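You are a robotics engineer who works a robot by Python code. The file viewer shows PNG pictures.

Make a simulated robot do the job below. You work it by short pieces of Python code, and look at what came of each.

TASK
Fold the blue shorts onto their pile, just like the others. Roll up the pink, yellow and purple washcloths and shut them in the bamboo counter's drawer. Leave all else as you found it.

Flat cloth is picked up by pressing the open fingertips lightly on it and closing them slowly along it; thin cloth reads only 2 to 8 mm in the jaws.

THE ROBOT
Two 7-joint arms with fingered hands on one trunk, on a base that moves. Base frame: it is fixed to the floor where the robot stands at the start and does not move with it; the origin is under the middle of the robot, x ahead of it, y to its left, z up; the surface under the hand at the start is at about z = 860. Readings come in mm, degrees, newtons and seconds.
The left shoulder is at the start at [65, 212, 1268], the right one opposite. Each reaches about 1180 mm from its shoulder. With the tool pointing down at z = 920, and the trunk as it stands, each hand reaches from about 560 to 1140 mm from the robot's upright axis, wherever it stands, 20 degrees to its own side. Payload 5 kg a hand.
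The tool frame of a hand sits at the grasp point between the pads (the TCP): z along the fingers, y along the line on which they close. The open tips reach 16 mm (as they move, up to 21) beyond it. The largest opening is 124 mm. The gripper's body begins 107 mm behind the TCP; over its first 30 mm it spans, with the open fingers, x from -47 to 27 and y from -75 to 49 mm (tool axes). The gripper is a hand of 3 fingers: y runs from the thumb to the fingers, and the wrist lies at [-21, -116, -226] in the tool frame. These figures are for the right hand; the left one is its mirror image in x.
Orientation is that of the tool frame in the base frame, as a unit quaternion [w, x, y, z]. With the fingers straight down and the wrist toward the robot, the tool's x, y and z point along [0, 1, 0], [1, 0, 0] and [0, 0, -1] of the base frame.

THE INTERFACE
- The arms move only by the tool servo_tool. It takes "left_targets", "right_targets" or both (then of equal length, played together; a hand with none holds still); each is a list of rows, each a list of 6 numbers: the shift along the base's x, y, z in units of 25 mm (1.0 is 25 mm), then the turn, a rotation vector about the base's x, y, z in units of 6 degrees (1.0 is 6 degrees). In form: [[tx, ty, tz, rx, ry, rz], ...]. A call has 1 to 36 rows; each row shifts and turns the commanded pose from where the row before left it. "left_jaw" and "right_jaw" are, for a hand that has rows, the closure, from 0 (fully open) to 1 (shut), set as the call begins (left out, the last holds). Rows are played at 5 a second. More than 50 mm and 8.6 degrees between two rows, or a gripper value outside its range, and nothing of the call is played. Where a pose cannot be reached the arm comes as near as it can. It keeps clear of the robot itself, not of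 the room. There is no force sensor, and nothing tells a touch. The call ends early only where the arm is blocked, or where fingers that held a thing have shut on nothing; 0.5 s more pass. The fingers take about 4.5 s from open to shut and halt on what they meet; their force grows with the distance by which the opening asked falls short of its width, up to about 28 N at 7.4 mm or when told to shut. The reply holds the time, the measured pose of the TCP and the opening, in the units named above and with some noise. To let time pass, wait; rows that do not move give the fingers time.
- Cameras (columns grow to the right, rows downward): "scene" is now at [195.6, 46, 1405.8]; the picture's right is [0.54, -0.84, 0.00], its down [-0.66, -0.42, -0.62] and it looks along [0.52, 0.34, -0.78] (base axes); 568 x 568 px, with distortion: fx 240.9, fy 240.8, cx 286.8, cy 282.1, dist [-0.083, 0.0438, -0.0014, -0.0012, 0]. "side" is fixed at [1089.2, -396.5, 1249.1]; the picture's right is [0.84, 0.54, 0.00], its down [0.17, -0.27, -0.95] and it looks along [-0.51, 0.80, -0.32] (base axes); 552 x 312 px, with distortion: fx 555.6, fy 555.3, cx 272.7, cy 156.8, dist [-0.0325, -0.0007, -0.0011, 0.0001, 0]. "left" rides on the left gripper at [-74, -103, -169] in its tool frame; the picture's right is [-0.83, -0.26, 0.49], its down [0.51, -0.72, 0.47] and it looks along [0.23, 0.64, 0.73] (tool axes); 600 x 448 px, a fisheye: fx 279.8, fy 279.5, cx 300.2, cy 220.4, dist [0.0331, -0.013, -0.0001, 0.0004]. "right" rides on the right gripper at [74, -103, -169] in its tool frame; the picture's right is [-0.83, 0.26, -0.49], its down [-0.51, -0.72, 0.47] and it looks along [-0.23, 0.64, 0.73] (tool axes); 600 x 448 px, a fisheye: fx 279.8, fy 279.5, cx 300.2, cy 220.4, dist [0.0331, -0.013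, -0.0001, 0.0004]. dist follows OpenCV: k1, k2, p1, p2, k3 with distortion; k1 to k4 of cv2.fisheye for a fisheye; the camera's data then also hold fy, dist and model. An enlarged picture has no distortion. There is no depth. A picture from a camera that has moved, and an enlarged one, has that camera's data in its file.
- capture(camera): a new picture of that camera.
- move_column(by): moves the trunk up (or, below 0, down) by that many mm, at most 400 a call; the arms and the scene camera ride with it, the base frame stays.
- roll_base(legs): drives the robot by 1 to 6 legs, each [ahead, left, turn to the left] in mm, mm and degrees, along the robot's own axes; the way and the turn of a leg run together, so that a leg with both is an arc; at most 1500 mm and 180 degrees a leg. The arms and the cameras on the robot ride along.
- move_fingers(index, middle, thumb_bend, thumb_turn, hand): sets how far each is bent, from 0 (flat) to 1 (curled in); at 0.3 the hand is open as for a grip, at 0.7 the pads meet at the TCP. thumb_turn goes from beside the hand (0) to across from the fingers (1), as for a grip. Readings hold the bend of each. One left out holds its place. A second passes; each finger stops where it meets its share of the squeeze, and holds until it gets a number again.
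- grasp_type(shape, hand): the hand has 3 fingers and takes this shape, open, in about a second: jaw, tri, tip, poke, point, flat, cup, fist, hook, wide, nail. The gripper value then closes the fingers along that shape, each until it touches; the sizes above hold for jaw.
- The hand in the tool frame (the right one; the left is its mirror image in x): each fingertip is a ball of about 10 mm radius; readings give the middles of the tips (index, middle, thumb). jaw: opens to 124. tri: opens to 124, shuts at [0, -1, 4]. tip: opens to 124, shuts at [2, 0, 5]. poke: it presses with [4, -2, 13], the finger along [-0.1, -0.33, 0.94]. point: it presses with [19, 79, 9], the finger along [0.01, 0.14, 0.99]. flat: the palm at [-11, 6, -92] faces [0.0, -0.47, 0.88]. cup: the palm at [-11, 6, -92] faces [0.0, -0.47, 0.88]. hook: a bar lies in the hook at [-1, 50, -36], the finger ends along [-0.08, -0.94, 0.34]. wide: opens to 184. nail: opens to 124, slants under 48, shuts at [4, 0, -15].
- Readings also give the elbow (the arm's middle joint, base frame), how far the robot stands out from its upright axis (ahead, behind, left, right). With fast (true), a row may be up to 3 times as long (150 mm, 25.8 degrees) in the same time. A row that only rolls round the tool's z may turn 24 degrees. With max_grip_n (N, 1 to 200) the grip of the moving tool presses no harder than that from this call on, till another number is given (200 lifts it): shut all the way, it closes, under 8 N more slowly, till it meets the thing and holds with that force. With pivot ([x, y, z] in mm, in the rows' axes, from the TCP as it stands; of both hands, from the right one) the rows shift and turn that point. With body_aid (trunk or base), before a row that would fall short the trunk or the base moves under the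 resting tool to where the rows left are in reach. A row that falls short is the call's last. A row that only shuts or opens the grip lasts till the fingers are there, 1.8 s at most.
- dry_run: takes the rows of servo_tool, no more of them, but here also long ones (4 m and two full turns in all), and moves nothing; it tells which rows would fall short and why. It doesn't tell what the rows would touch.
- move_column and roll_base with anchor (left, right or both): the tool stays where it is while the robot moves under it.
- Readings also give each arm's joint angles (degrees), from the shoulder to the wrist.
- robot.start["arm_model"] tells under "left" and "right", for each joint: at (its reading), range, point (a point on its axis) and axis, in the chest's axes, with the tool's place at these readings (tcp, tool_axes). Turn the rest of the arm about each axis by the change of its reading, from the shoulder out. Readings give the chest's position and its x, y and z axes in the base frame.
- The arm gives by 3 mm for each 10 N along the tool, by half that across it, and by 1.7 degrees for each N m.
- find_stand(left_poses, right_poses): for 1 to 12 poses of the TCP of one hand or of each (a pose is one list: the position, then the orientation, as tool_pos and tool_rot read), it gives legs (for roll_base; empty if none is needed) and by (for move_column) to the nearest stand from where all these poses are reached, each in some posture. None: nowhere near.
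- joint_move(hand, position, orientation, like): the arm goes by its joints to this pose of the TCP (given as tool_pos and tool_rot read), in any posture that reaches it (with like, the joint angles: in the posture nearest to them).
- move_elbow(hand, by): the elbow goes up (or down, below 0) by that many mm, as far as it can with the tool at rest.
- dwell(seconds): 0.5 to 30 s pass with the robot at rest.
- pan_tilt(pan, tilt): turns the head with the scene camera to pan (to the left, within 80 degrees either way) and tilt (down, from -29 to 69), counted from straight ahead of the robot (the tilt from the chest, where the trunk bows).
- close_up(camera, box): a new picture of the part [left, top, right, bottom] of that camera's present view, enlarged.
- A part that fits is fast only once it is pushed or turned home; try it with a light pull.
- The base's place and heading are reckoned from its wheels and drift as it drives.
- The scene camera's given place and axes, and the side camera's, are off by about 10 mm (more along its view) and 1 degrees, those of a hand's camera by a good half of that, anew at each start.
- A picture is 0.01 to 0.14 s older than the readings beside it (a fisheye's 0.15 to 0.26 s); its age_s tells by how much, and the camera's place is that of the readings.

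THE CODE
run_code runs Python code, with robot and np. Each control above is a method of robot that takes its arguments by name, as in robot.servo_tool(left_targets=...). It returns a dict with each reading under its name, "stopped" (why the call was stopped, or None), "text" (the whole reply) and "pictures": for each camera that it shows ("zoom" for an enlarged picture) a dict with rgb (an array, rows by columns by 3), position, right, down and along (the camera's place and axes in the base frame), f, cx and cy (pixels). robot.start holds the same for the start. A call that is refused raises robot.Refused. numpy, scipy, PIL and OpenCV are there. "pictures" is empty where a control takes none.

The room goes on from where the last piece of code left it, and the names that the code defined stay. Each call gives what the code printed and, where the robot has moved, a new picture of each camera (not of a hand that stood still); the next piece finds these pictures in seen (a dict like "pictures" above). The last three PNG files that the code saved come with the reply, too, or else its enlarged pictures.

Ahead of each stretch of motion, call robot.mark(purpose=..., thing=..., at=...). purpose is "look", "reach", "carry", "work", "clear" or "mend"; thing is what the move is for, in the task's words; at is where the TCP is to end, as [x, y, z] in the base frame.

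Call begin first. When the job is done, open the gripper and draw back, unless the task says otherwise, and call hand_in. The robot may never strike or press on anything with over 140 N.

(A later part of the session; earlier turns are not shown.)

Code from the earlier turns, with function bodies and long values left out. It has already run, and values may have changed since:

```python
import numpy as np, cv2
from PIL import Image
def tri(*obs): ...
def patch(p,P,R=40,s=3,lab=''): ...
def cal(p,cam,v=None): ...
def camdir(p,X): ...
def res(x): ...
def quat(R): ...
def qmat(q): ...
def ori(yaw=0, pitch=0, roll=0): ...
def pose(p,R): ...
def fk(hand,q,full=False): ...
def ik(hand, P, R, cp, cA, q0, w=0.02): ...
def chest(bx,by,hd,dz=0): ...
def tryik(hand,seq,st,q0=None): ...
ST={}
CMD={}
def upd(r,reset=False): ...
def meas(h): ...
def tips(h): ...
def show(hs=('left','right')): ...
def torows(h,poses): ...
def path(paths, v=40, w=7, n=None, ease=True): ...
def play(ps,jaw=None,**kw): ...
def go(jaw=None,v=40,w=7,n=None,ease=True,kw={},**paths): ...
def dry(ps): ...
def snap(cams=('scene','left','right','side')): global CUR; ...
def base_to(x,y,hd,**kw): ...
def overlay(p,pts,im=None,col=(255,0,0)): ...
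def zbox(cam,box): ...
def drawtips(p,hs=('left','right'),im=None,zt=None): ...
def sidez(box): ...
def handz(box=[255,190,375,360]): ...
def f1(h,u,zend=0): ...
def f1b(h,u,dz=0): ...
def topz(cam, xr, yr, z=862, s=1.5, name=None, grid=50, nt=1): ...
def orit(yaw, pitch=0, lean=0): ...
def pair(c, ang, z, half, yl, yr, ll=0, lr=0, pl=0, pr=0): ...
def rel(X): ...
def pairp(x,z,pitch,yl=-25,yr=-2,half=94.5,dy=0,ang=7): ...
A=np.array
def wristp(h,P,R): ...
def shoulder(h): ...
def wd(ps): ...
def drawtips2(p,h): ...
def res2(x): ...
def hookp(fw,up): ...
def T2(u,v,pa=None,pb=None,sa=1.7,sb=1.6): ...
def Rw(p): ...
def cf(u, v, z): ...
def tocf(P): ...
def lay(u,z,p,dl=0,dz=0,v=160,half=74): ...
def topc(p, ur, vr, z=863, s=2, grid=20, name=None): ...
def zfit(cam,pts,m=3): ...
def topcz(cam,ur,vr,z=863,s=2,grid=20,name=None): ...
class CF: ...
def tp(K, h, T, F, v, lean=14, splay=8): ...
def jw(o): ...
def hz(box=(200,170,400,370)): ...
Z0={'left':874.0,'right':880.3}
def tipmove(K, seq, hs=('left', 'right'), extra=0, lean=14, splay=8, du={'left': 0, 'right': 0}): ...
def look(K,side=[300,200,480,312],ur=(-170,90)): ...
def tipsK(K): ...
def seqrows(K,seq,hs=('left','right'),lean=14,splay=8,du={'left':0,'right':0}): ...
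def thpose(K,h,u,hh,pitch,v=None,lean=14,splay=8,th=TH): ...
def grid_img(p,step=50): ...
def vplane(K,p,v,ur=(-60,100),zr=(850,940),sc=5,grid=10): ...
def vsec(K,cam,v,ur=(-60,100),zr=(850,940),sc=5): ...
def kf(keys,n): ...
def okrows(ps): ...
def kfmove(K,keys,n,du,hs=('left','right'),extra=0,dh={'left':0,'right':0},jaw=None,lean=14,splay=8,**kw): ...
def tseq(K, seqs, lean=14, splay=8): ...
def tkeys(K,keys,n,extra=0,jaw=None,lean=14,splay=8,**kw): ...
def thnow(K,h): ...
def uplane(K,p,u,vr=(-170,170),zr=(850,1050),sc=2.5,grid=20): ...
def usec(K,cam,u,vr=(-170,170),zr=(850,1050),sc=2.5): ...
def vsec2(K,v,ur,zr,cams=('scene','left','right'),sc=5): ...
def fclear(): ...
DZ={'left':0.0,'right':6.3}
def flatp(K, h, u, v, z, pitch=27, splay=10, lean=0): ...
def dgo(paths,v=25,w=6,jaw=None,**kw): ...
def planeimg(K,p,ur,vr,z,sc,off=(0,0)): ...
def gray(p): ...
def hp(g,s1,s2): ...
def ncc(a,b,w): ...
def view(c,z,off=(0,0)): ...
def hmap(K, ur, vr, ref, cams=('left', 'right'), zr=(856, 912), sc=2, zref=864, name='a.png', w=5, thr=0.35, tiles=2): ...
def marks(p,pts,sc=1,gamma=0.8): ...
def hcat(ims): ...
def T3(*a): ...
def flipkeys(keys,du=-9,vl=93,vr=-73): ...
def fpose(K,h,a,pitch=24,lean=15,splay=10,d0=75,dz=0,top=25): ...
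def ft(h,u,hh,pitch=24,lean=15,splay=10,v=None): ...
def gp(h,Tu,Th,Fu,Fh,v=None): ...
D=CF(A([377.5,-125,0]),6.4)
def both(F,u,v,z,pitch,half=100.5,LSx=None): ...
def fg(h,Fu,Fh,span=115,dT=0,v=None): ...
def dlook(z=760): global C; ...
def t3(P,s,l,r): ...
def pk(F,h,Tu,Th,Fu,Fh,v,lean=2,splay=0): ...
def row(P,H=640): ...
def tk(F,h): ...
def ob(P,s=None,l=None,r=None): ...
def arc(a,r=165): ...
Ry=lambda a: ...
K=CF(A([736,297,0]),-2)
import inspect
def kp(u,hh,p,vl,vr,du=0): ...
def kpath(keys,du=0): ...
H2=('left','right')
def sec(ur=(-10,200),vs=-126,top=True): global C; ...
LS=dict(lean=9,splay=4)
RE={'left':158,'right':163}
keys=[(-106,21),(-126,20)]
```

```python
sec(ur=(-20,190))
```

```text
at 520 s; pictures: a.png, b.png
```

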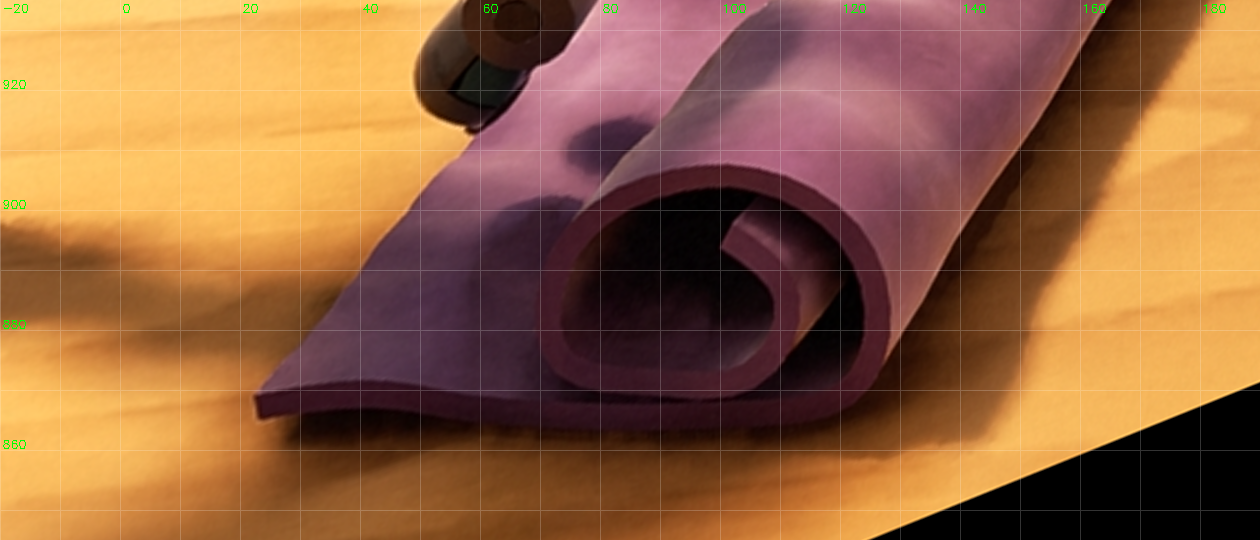

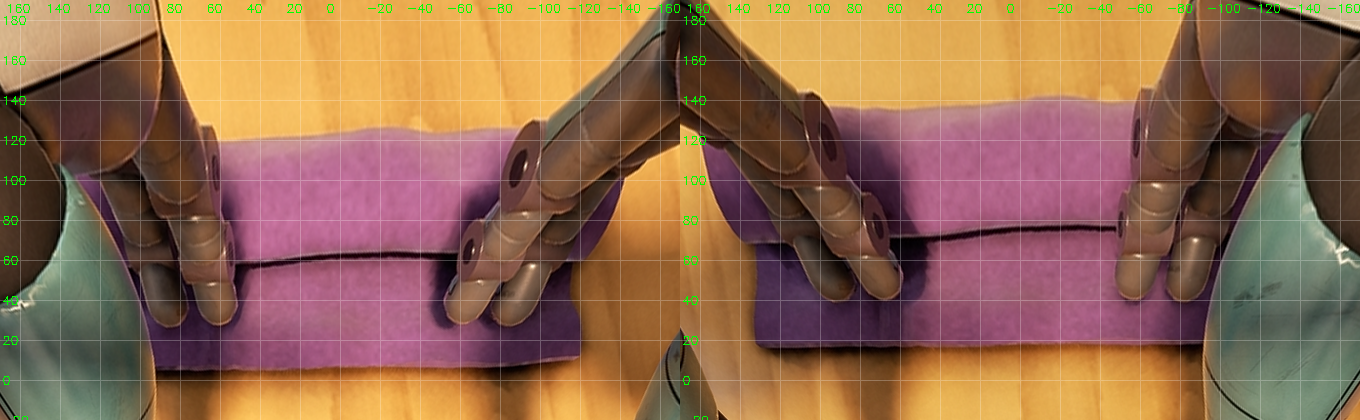

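```python
robot.mark(purpose='reach',thing='purple washcloth',at=[float(x) for x in K.p(176,0,Z0['left']+28)])
def tf(h,Tu,Th,Fh,d=48): 
    return gp(h,Tu,Th,Tu+np.sqrt(d*d-(Fh-Th)**2),Fh)[0]
def ft(h,Fu,Fh,Th,d=48): 
    return gp(h,Fu-np.sqrt(d*d-(Fh-Th)**2),Th,Fu,Fh)[0]
ps={h:[fg(h,36,52,dT=4),tf(h,60,62,60),tf(h,135,58,56),tf(h,154,30,28)] for h in H2}
r=dgo(ps,v=22,jaw={h:jw(26.5) for h in H2})
tipsK(K); fclear()
sec(ur=(-20,190))
```

```text
left err [-0.08 -0.04 -0.33] open 23.6 tips [[199.6, 62.5, 28.0], [201.9, 85.9, 24.6], [155.3, 74.1, 29.6]]
right err [ 2.51 -4.07  0.67] open 26.6 tips [[200.8, -57.4, 29.7], [202.7, -82.5, 26.5], [154.2, -70.2, 31.8]]
left elbow [ 473.  696. 1226.] bulge [ 692.  527. 1165.] low 1078 wrist [ 815.  431. 1130.] q [110.0, 34.9, -99.4, 84.1, 67.8, -45.6, 49.5]
right elbow [ 580. -215. 1178.] bulge [ 725.   27. 1153.] low 1068 wrist [ 807.  163. 1139.] q [102.2, 35.5, -87.4, 91.7, 49.9, -63.9, 72.6]
at 523 s; pictures: scene, right, left, side, a.png, b.png
```

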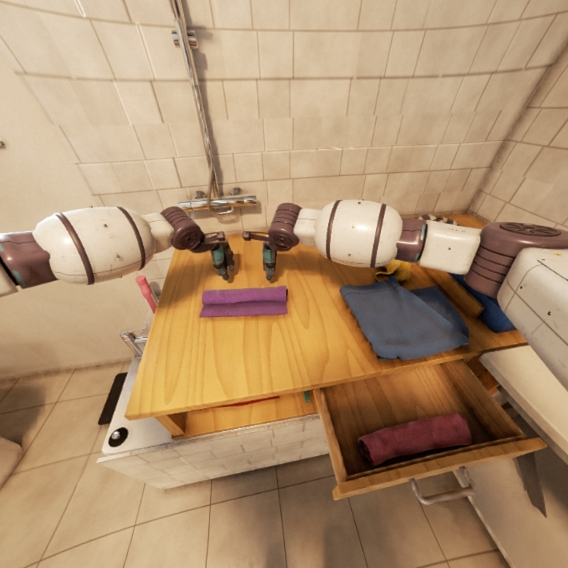

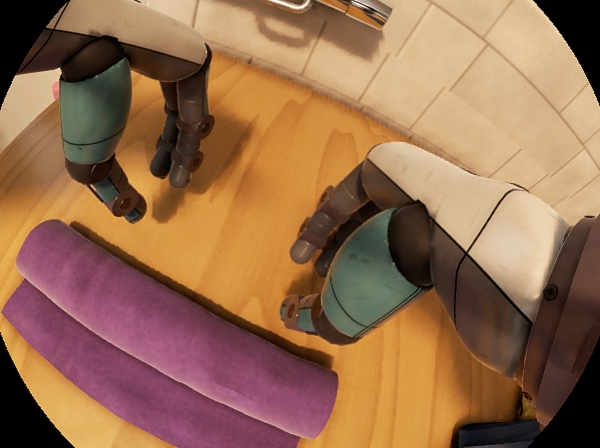

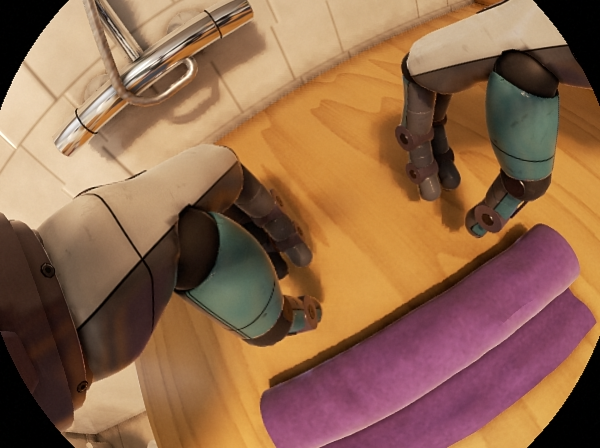

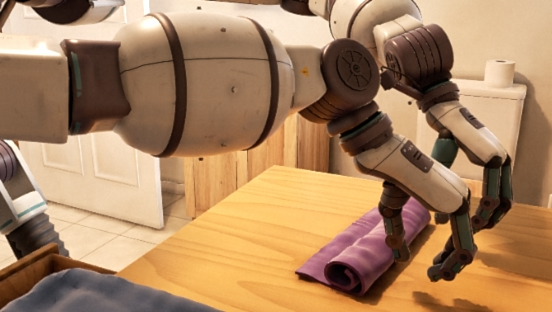

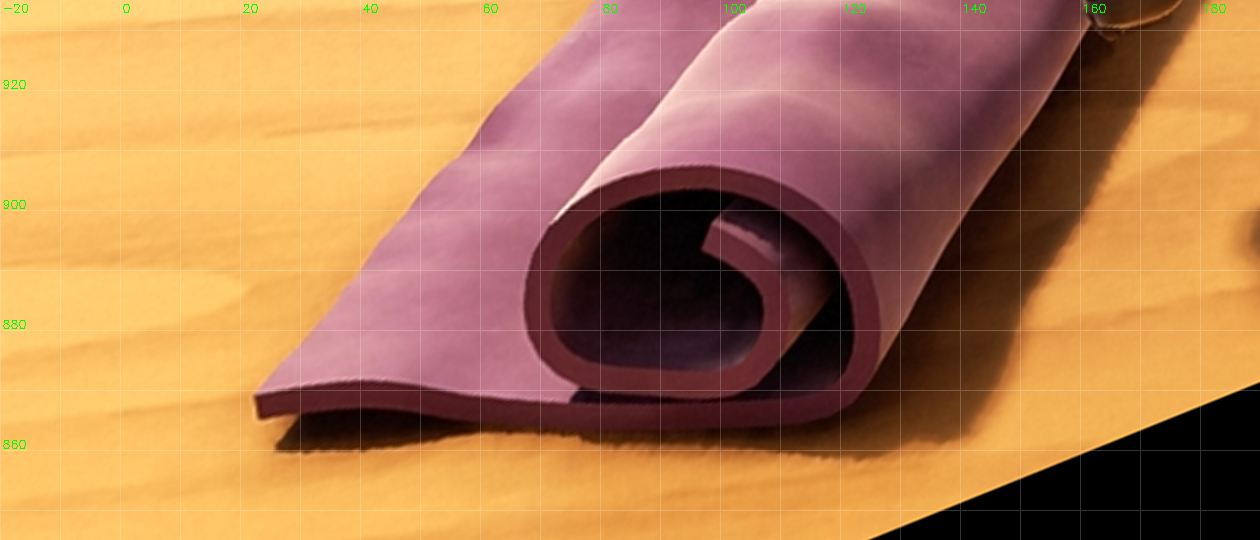

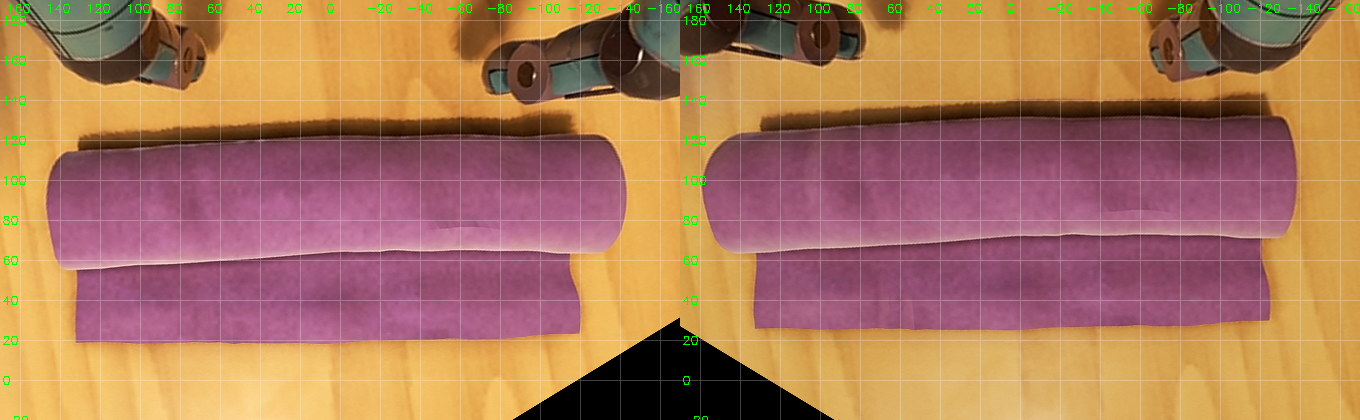

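```python
robot.mark(purpose='work',thing='purple washcloth',at=[float(x) for x in K.p(70,0,Z0['left']+14)])
RE={'left':120,'right':130}
keys=[(21,14,10),(10,8,4),(-6,16,4),(-24,23,4),(-44,25,4),(-62,23,4),(-76,22,4)]
r=dgo({h:[tf(h,RE[h]+u,a,b) for u,a,b in keys] for h in H2},v=9,w=4)
tipsK(K); fclear()
sec(ur=(-40,160))
```

```text
left err [-0.66  0.3  -1.06] open 25.1 tips [[85.7, 62.7, 4.0], [86.9, 86.1, -0.1], [44.6, 74.5, 20.5]]
right err [ 1.93 -3.67  0.94] open 26.6 tips [[97.2, -57.1, 6.3], [97.8, -82.2, 2.6], [54.0, -69.7, 24.1]]
left elbow [ 459.  715. 1235.] bulge [ 669.  535. 1171.] low 1083 wrist [ 786.  434. 1135.] q [111.2, 37.8, -100.8, 89.8, 83.8, -59.4, 45.7]
right elbow [ 575. -223. 1174.] bulge [ 711.   25. 1155.] low 1070 wrist [ 788.  164. 1144.] q [101.2, 36.6, -86.0, 95.1, 68.4, -72.8, 70.5]
at 527 s; pictures: scene, right, left, side, a.png, b.png
```

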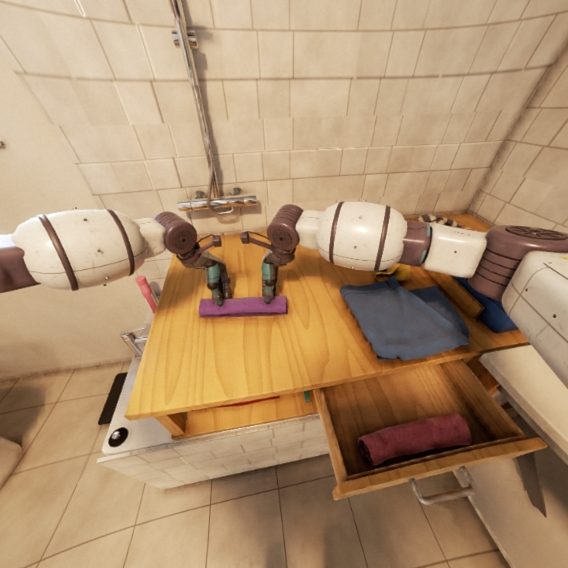

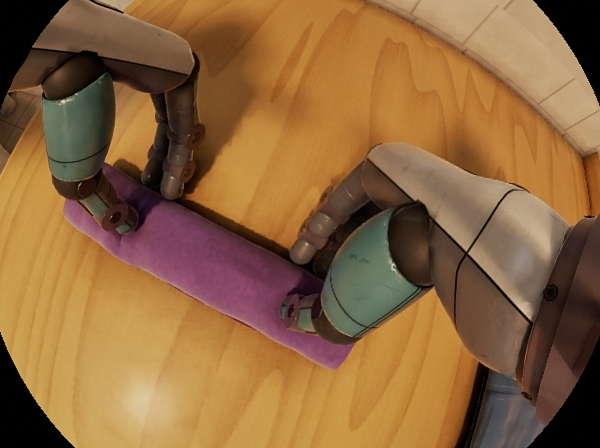

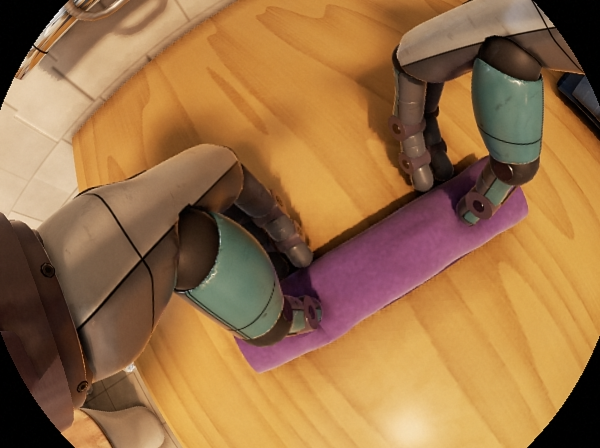

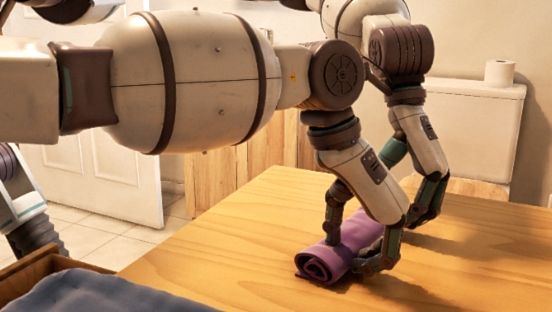

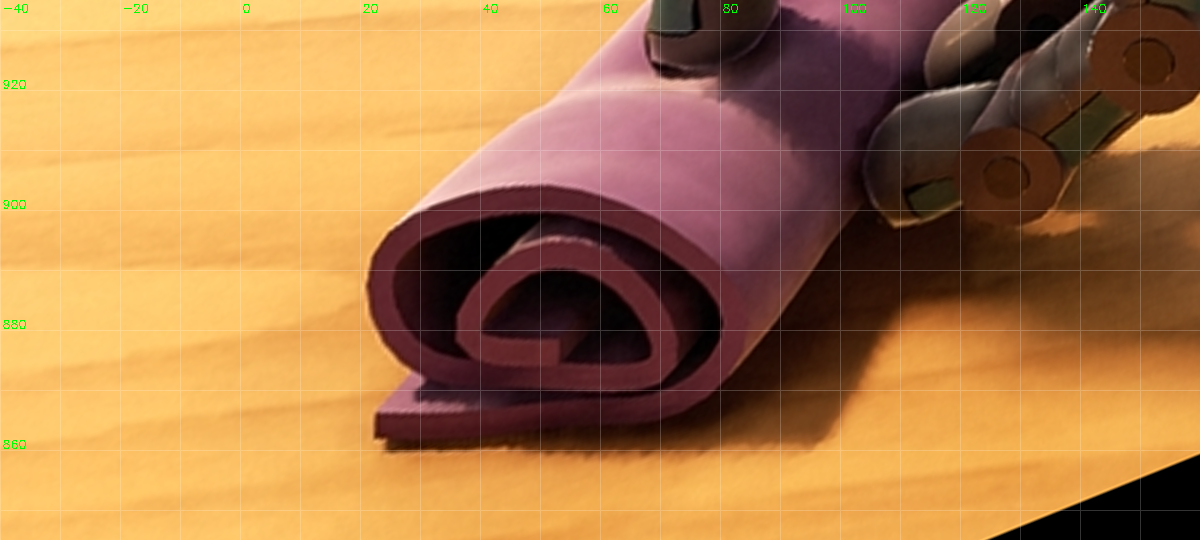

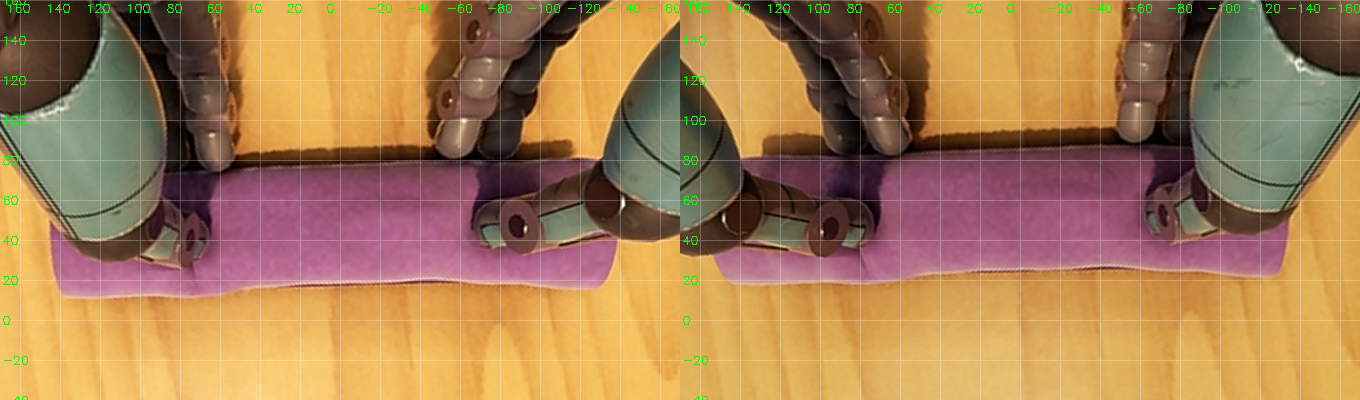

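```python
robot.mark(purpose='work',thing='purple washcloth',at=[float(x) for x in K.p(44,0,Z0['left']+12)])
S={'left':0,'right':10}
q={h:gp(h,8+S[h],18,68+S[h],4) for h in H2}
print({h:q[h][1] for h in H2})
r=play(path({h:[q[h][0]] for h in H2},n=5,ease=False),jaw={h:jw(q[h][1]) for h in H2})
tipsK(K)
sec(ur=(-60,140))
```

```text
{'left': np.float64(40.062136663756235), 'right': np.float64(40.062136663756235)}
left err [-0.54  0.6  -0.03] open 38.8 tips [[66.7, 62.1, 5.2], [67.2, 86.5, 0.2], [6.8, 74.7, 17.7]]
right err [ 2.35 -3.38  1.57] open 39.5 tips [[75.6, -56.5, 6.5], [76.5, -81.1, 2.6], [18.8, -69.4, 20.8]]
at 528 s; pictures: scene, right, left, side, a.png, b.png
```

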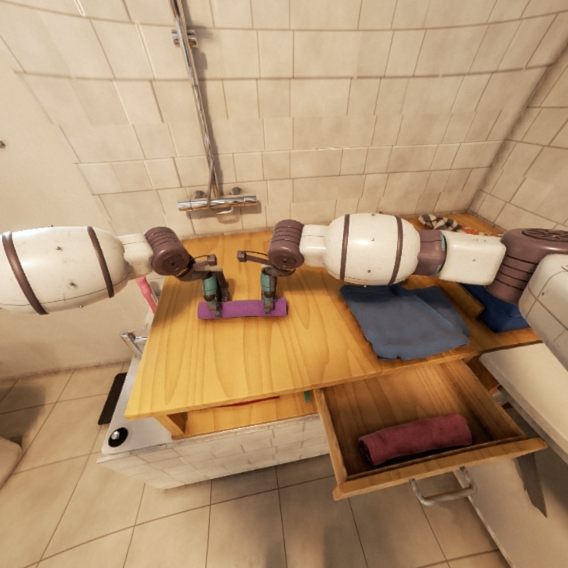

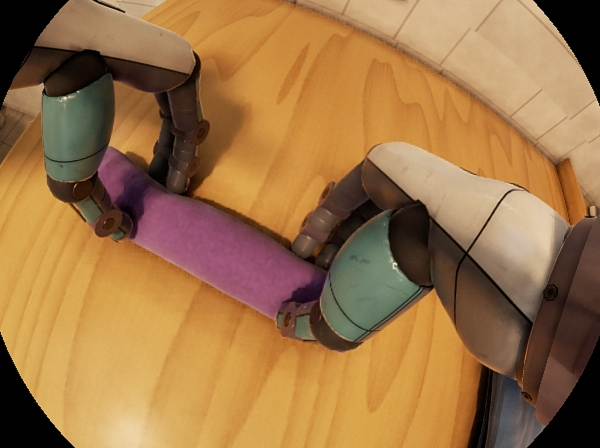

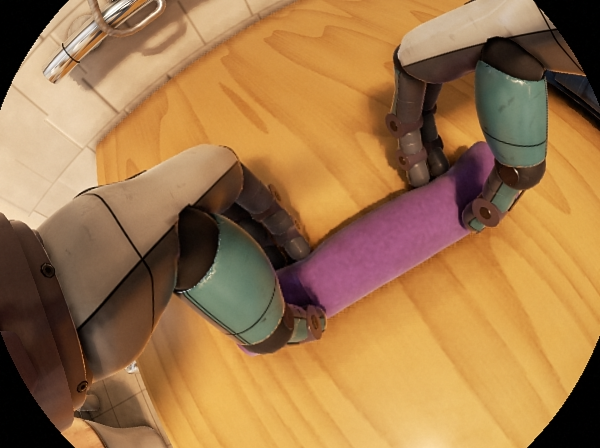

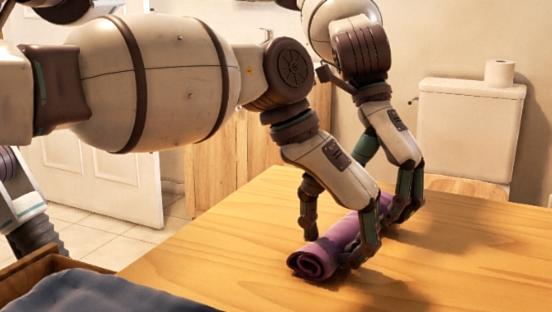

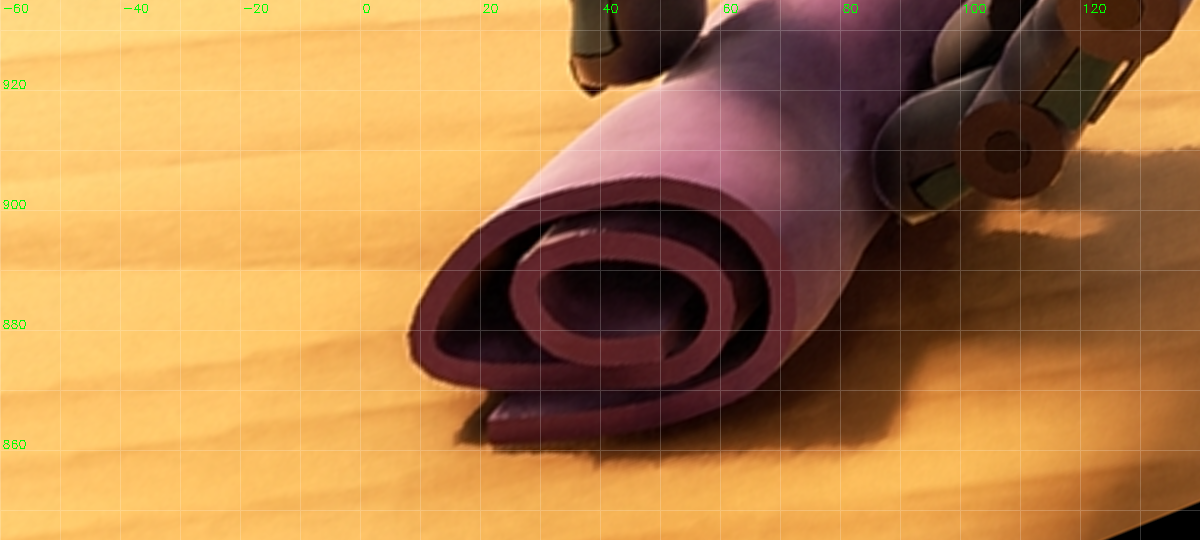

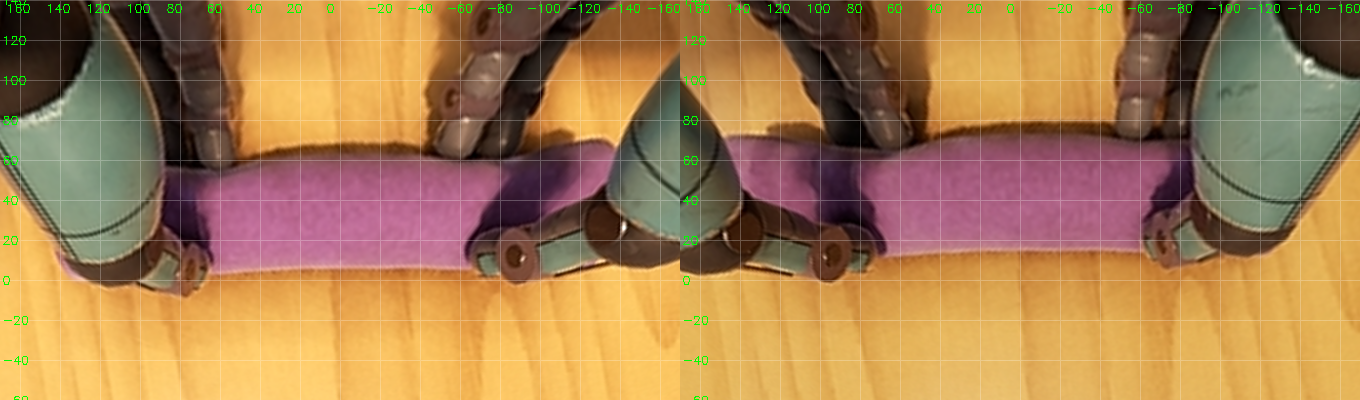

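```python
robot.mark(purpose='reach',thing='purple washcloth',at=[float(x) for x in K.p(32,0,Z0['left']+10)])
q={h:gp(h,-9+S[h],9,64+S[h],3) for h in H2}
print({h:q[h][1] for h in H2})
r=play(path({h:[q[h][0]] for h in H2},n=4,ease=False),jaw={h:jw(q[h][1]) for h in H2})
tipsK(K)
sec(ur=(-60,140))
```

```text
{'left': np.float64(51.72501996723153), 'right': np.float64(51.72501996723153)}
left err [-0.85  0.31 -0.5 ] open 48.6 tips [[62.4, 61.1, 2.2], [62.4, 85.7, -0.9], [-8.2, 75.2, 8.9]]
right err [ 2.24 -3.67  0.7 ] open 50.2 tips [[73.1, -55.4, 4.5], [74.1, -80.7, 1.3], [2.1, -70.3, 10.9]]
at 530 s; pictures: scene, right, left, side, a.png, b.png
```

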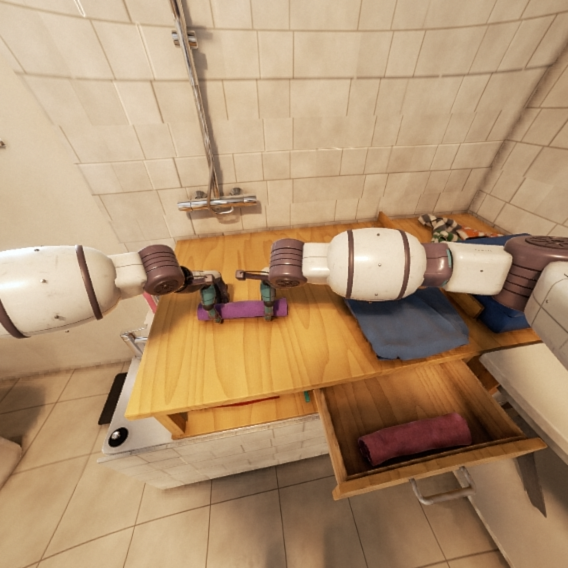

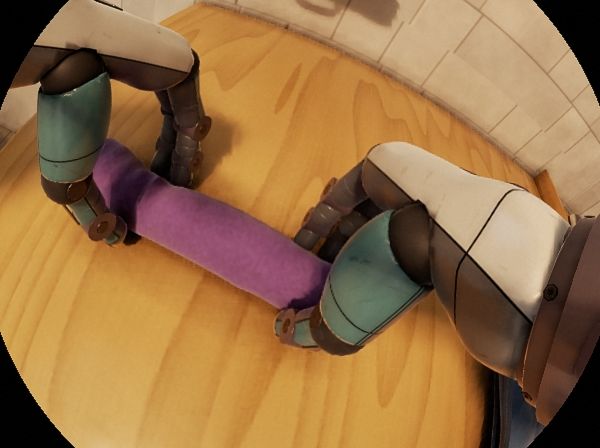

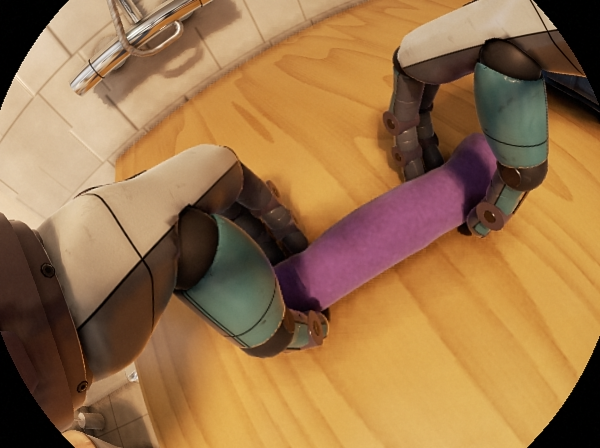

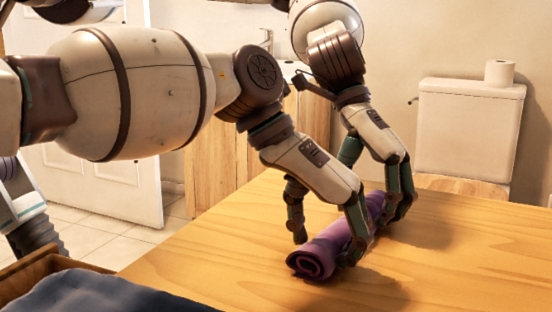

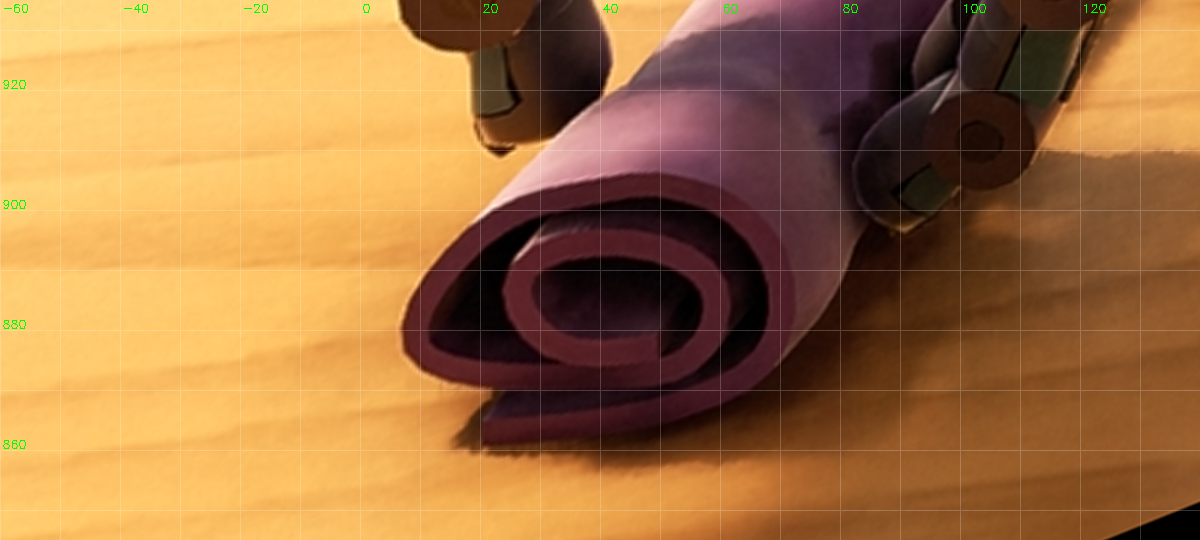

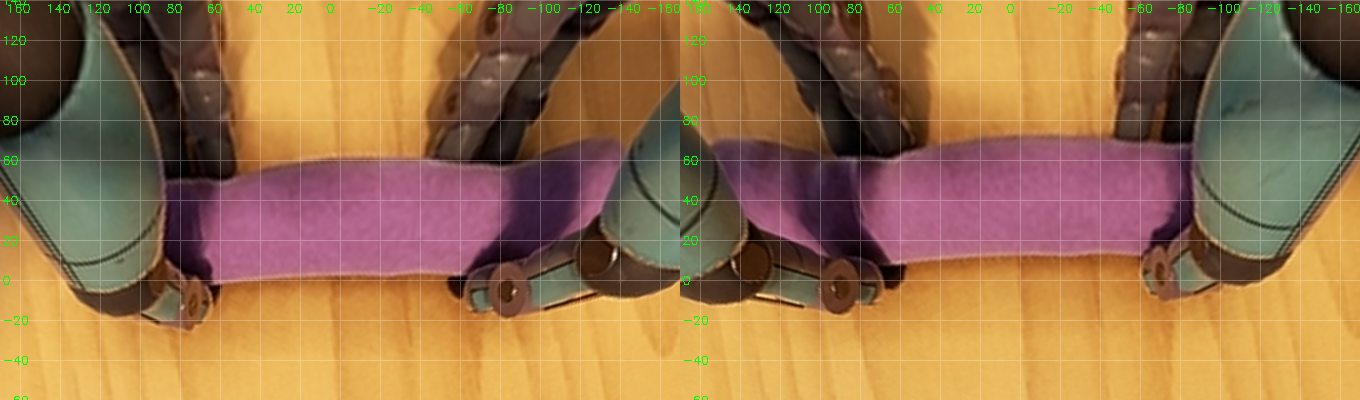

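```python
robot.mark(purpose='carry',thing='purple washcloth',at=[float(x) for x in K.p(28,0,Z0['left']+52)])
ps={h:[(CMD[h][0]+K.p(-3,0,0)-K.p(0,0,0)+A([0,0,-1.0]),CMD[h][1])] for h in H2}
r=play(path(ps,n=10,ease=False),jaw={h:1.0 for h in H2},max_grip_n=8)
tipsK(K); print(ST['left_fingertips'],ST['right_fingertips'])
sec(ur=(-60,140))
```

```text
left err [ 0.04 -0.39  1.9 ] open 2.7 tips [[32.0, 63.3, 6.5], [31.5, 86.6, 2.6], [3.7, 73.1, 8.4]]
right err [ 2.44 -3.97  2.3 ] open 1.1 tips [[42.7, -58.4, 6.0], [42.3, -81.3, 1.7], [13.7, -69.4, 8.2]]
[[-7.6, 7.6, 5.3], [15.9, 5.7, 5.4], [0.0, -21.4, 4.3]] [[8.7, 8.3, 6.2], [-14.5, 6.8, 7.0], [-0.2, -21.4, 5.0]]
at 534 s; pictures: scene, right, left, side, a.png, b.png
```

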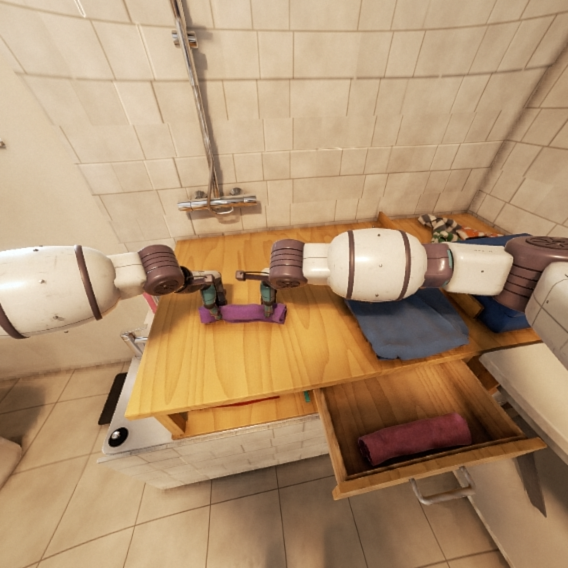

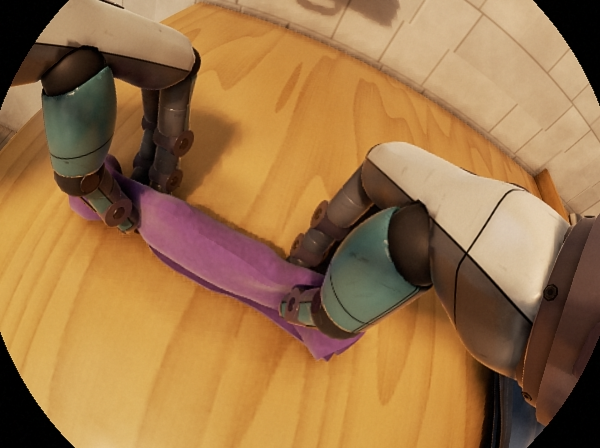

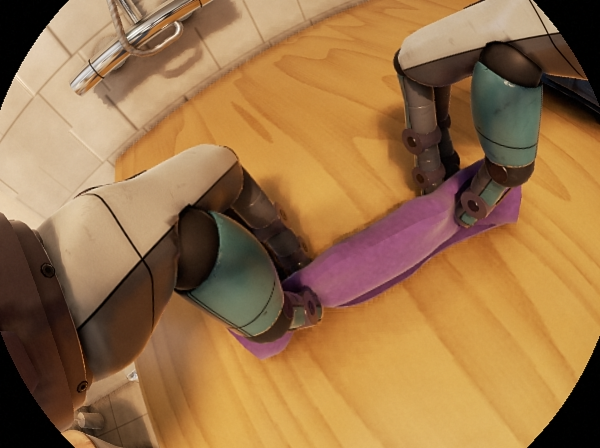

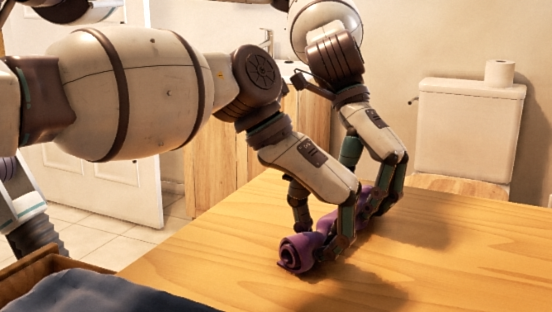

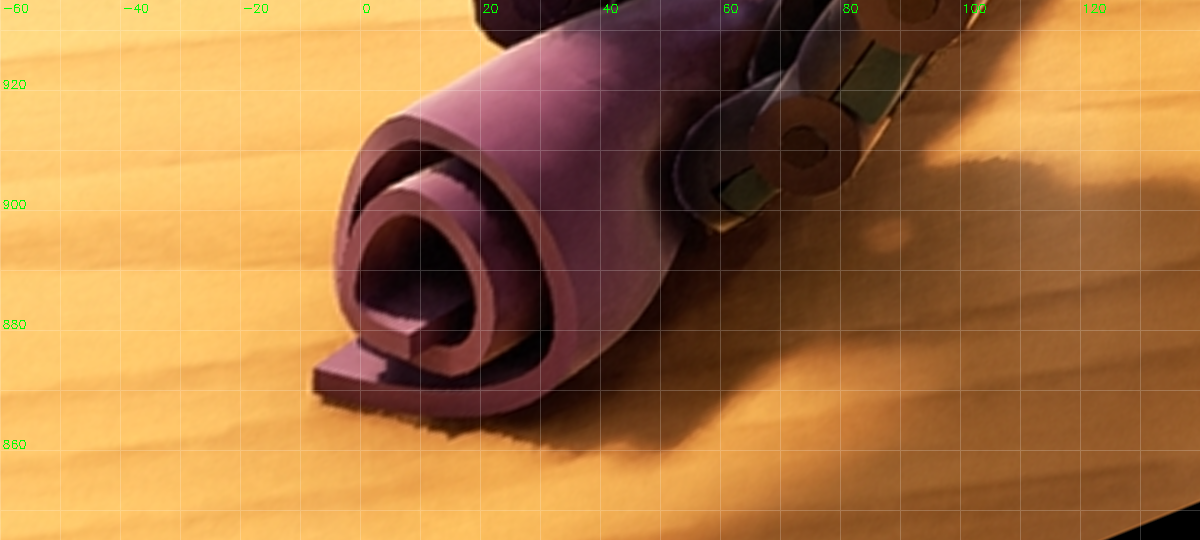

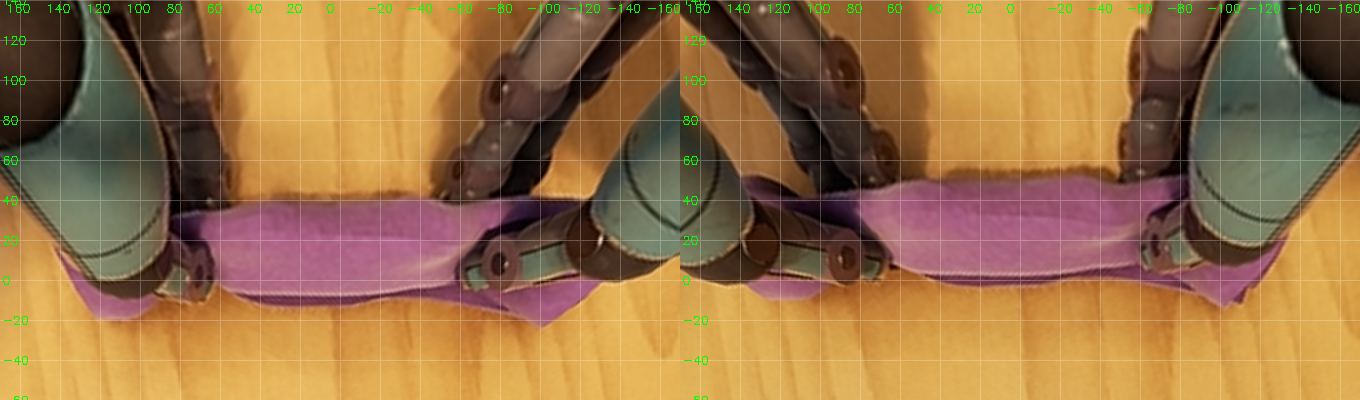

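```python
ps={h:[(CMD[h][0]+A([0,0,30.]),CMD[h][1]),(CMD[h][0]+A([-8,-4,75.]),CMD[h][1])] for h in H2}
r=dgo(ps,v=18)
tipsK(K); print(ST['left_fingertips'],ST['right_fingertips'])
C=snap()
pts=[K.p(u,v,z) for u in(-40,80) for v in(-150,150) for z in(870,1010)]
P={c:zfit(c,pts) for c in('scene','side')}
Image.fromarray(row(P,600)).save('a.png')
Image.fromarray(vsec(K,'side',-126,ur=(-60,100),zr=(870,1010),sc=5)).save('b.png')
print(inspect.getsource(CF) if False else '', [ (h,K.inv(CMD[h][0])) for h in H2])
```

```text
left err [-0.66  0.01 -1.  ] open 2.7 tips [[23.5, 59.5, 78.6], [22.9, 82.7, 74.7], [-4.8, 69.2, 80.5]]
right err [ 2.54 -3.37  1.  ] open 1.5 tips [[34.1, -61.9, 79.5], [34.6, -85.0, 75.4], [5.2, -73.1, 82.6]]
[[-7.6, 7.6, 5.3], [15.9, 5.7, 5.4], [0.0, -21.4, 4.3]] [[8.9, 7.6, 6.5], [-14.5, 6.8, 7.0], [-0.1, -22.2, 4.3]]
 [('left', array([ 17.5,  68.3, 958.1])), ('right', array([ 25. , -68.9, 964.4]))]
at 537 s; pictures: scene, right, left, side, a.png, b.png
```

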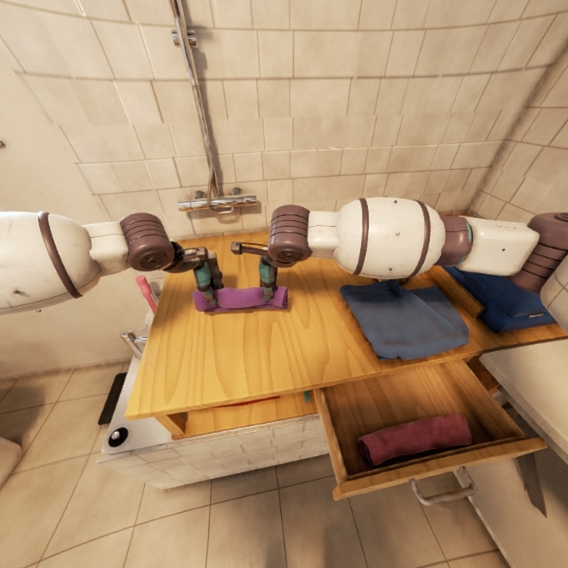

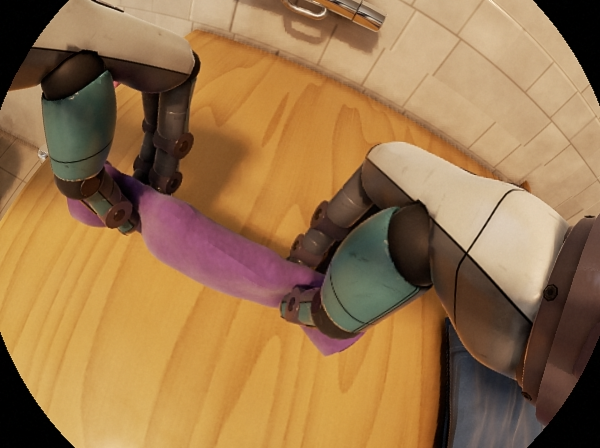

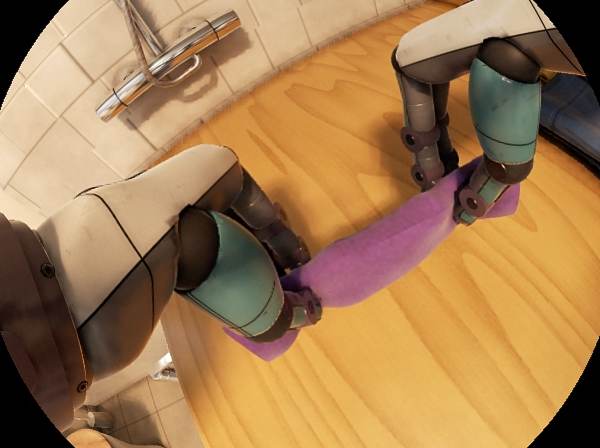

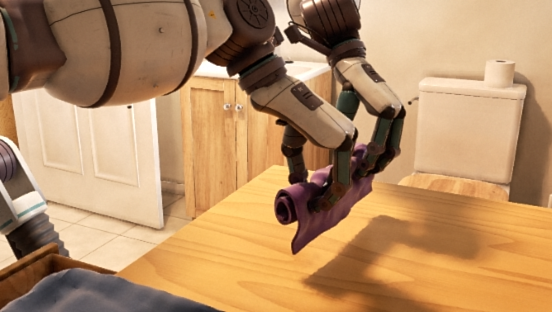

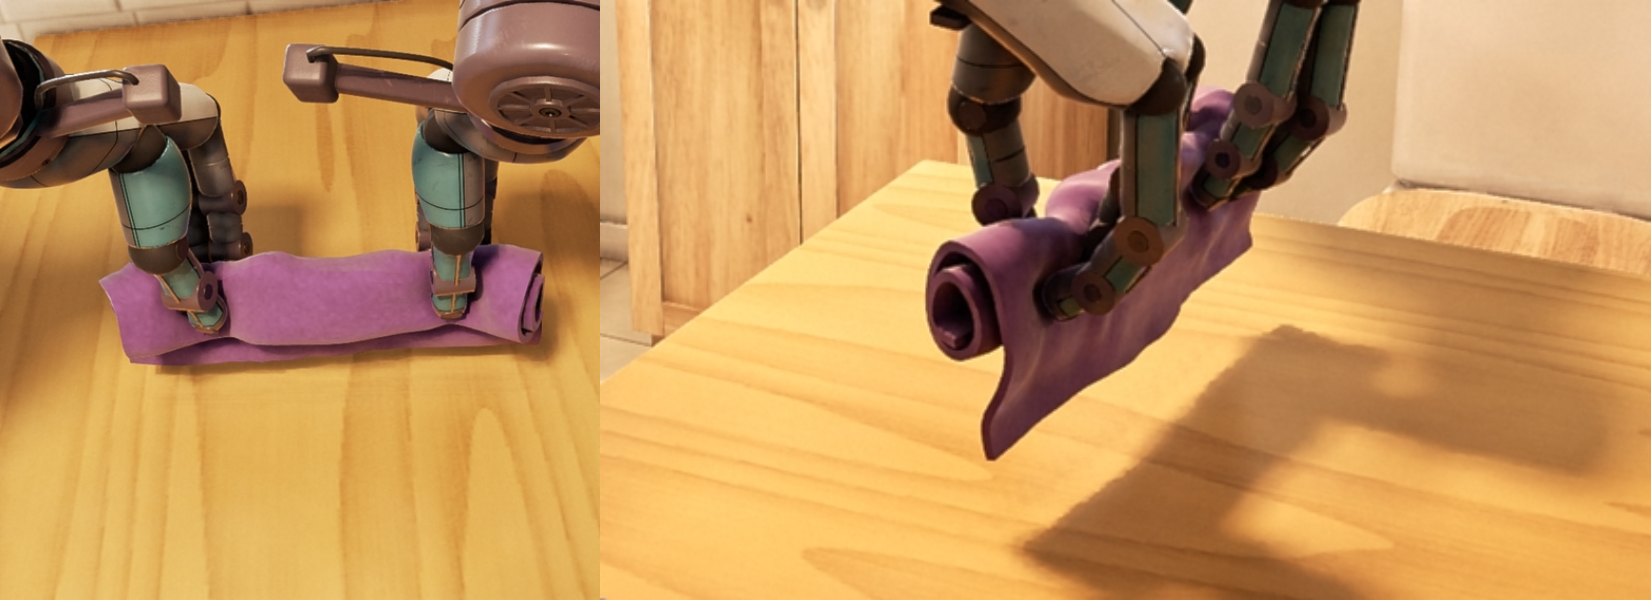

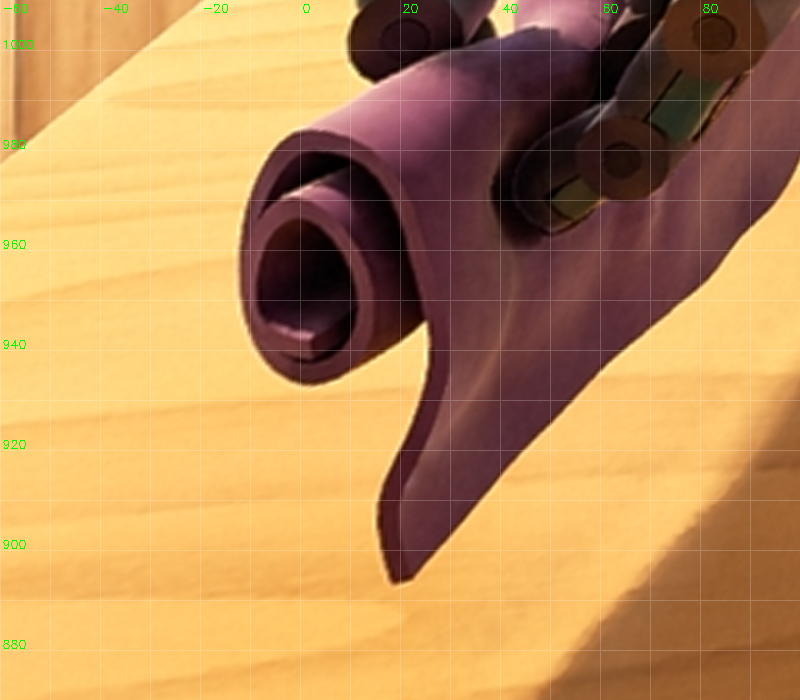

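```python
def both2(F,u,v,z,p,half=68.6,du=5):
    return {'left':(F.p(u,v+half,z),F.R('left',p,**LS)),'right':(F.p(u+du,v-half,z+DZ['right']),F.R('right',p,**LS))}
def seq(ws): return {h:[w[h] for w in ws] for h in H2}
ws=[both2(CF((700,235),3),0,0,1018,-4),both2(CF((625,35),5),0,0,1030,-3),both2(D,150,0,1015,-2),both2(D,100,0,915,0)]
ps=path(seq(ws),v=34,w=6); print(len(ps['left']))
d=robot.dry_run(**{h+'_targets':torows(h,ps[h]) for h in ps}); print(d['text'][:300])
if 'every row' in d['text']:
    robot.mark(purpose='carry',thing='purple washcloth',at=[float(x) for x in D.p(100,0,915)])
    r=play(ps)
    show(); fclear()
    dlook(760)
```

```text
20
every row is in reach
left fingertips at the last pose, as now bent (base frame): [[477.0, -54.0, 911.0], [474.0, -31.0, 906.0], [447.0, -48.0, 910.0]]
right fingertips at the last pose, as now bent (base frame): [[498.0, -174.0, 917.0], [501.0, -198.0, 914.0], [470.0, -189.0, 918.0]]
t 541.5 stopped None base [58.7, 182.7, 7.5] chest [106.3, 188.5, 1274.4]
left [468.9 -46.3 913.9] err [-0.33 -0.62 -1.1 ] rot err [-0.3   0.48 -0.08] open 1.9 bend [0.7, 0.7, 0.65, 1.0] 
   tips [[-7.6, 7.6, 5.3], [15.9, 5.7, 5.4], [0.2, -21.2, 4.4]] world [[476.8, -54.3, 909.9], [474.0, -31.3, 906.0], [447.7, -47.7, 909.5]] 
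   q [94.9, -2.5, -97.8, 125.4, 32.6, -107.7, 118.5] elbow [547.0, 402.1, 1099.2]
right [ 491.5 -185.1  921.9] err [ 2.01 -3.63  0.6 ] rot err [-0.28  0.43  0.05] open 1.5 bend [0.69, 0.7, 0.65, 1.0] 
   tips [[8.9, 7.6, 6.5], [-14.5, 6.8, 7.0], [0.6, -21.9, 4.3]] world [[497.2, -174.1, 916.9], [500.6, -196.9, 912.8], [469.7, -187.8, 917.7]] 
   q [103.3, 115.7, -104.4, 143.3, 56.1, -35.4, 40.1] elbow [35.1, -484.0, 1292.2]
left elbow [ 547.  402. 1099.] bulge [ 421.  149. 1121.] low 1036 wrist [ 350.    6. 1133.] q [94.9, -2.5, -97.8, 125.4, 32.6, -107.7, 118.5]
right elbow [  35. -484. 1292.] bulge [ 260. -341. 1196.] low 1100 wrist [ 387. -261. 1142.] q [103.3, 115.7, -104.4, 143.3, 56.1, -35.4, 40.1]
at 542 s; pictures: scene, right, left, side, c.png, a.png
```

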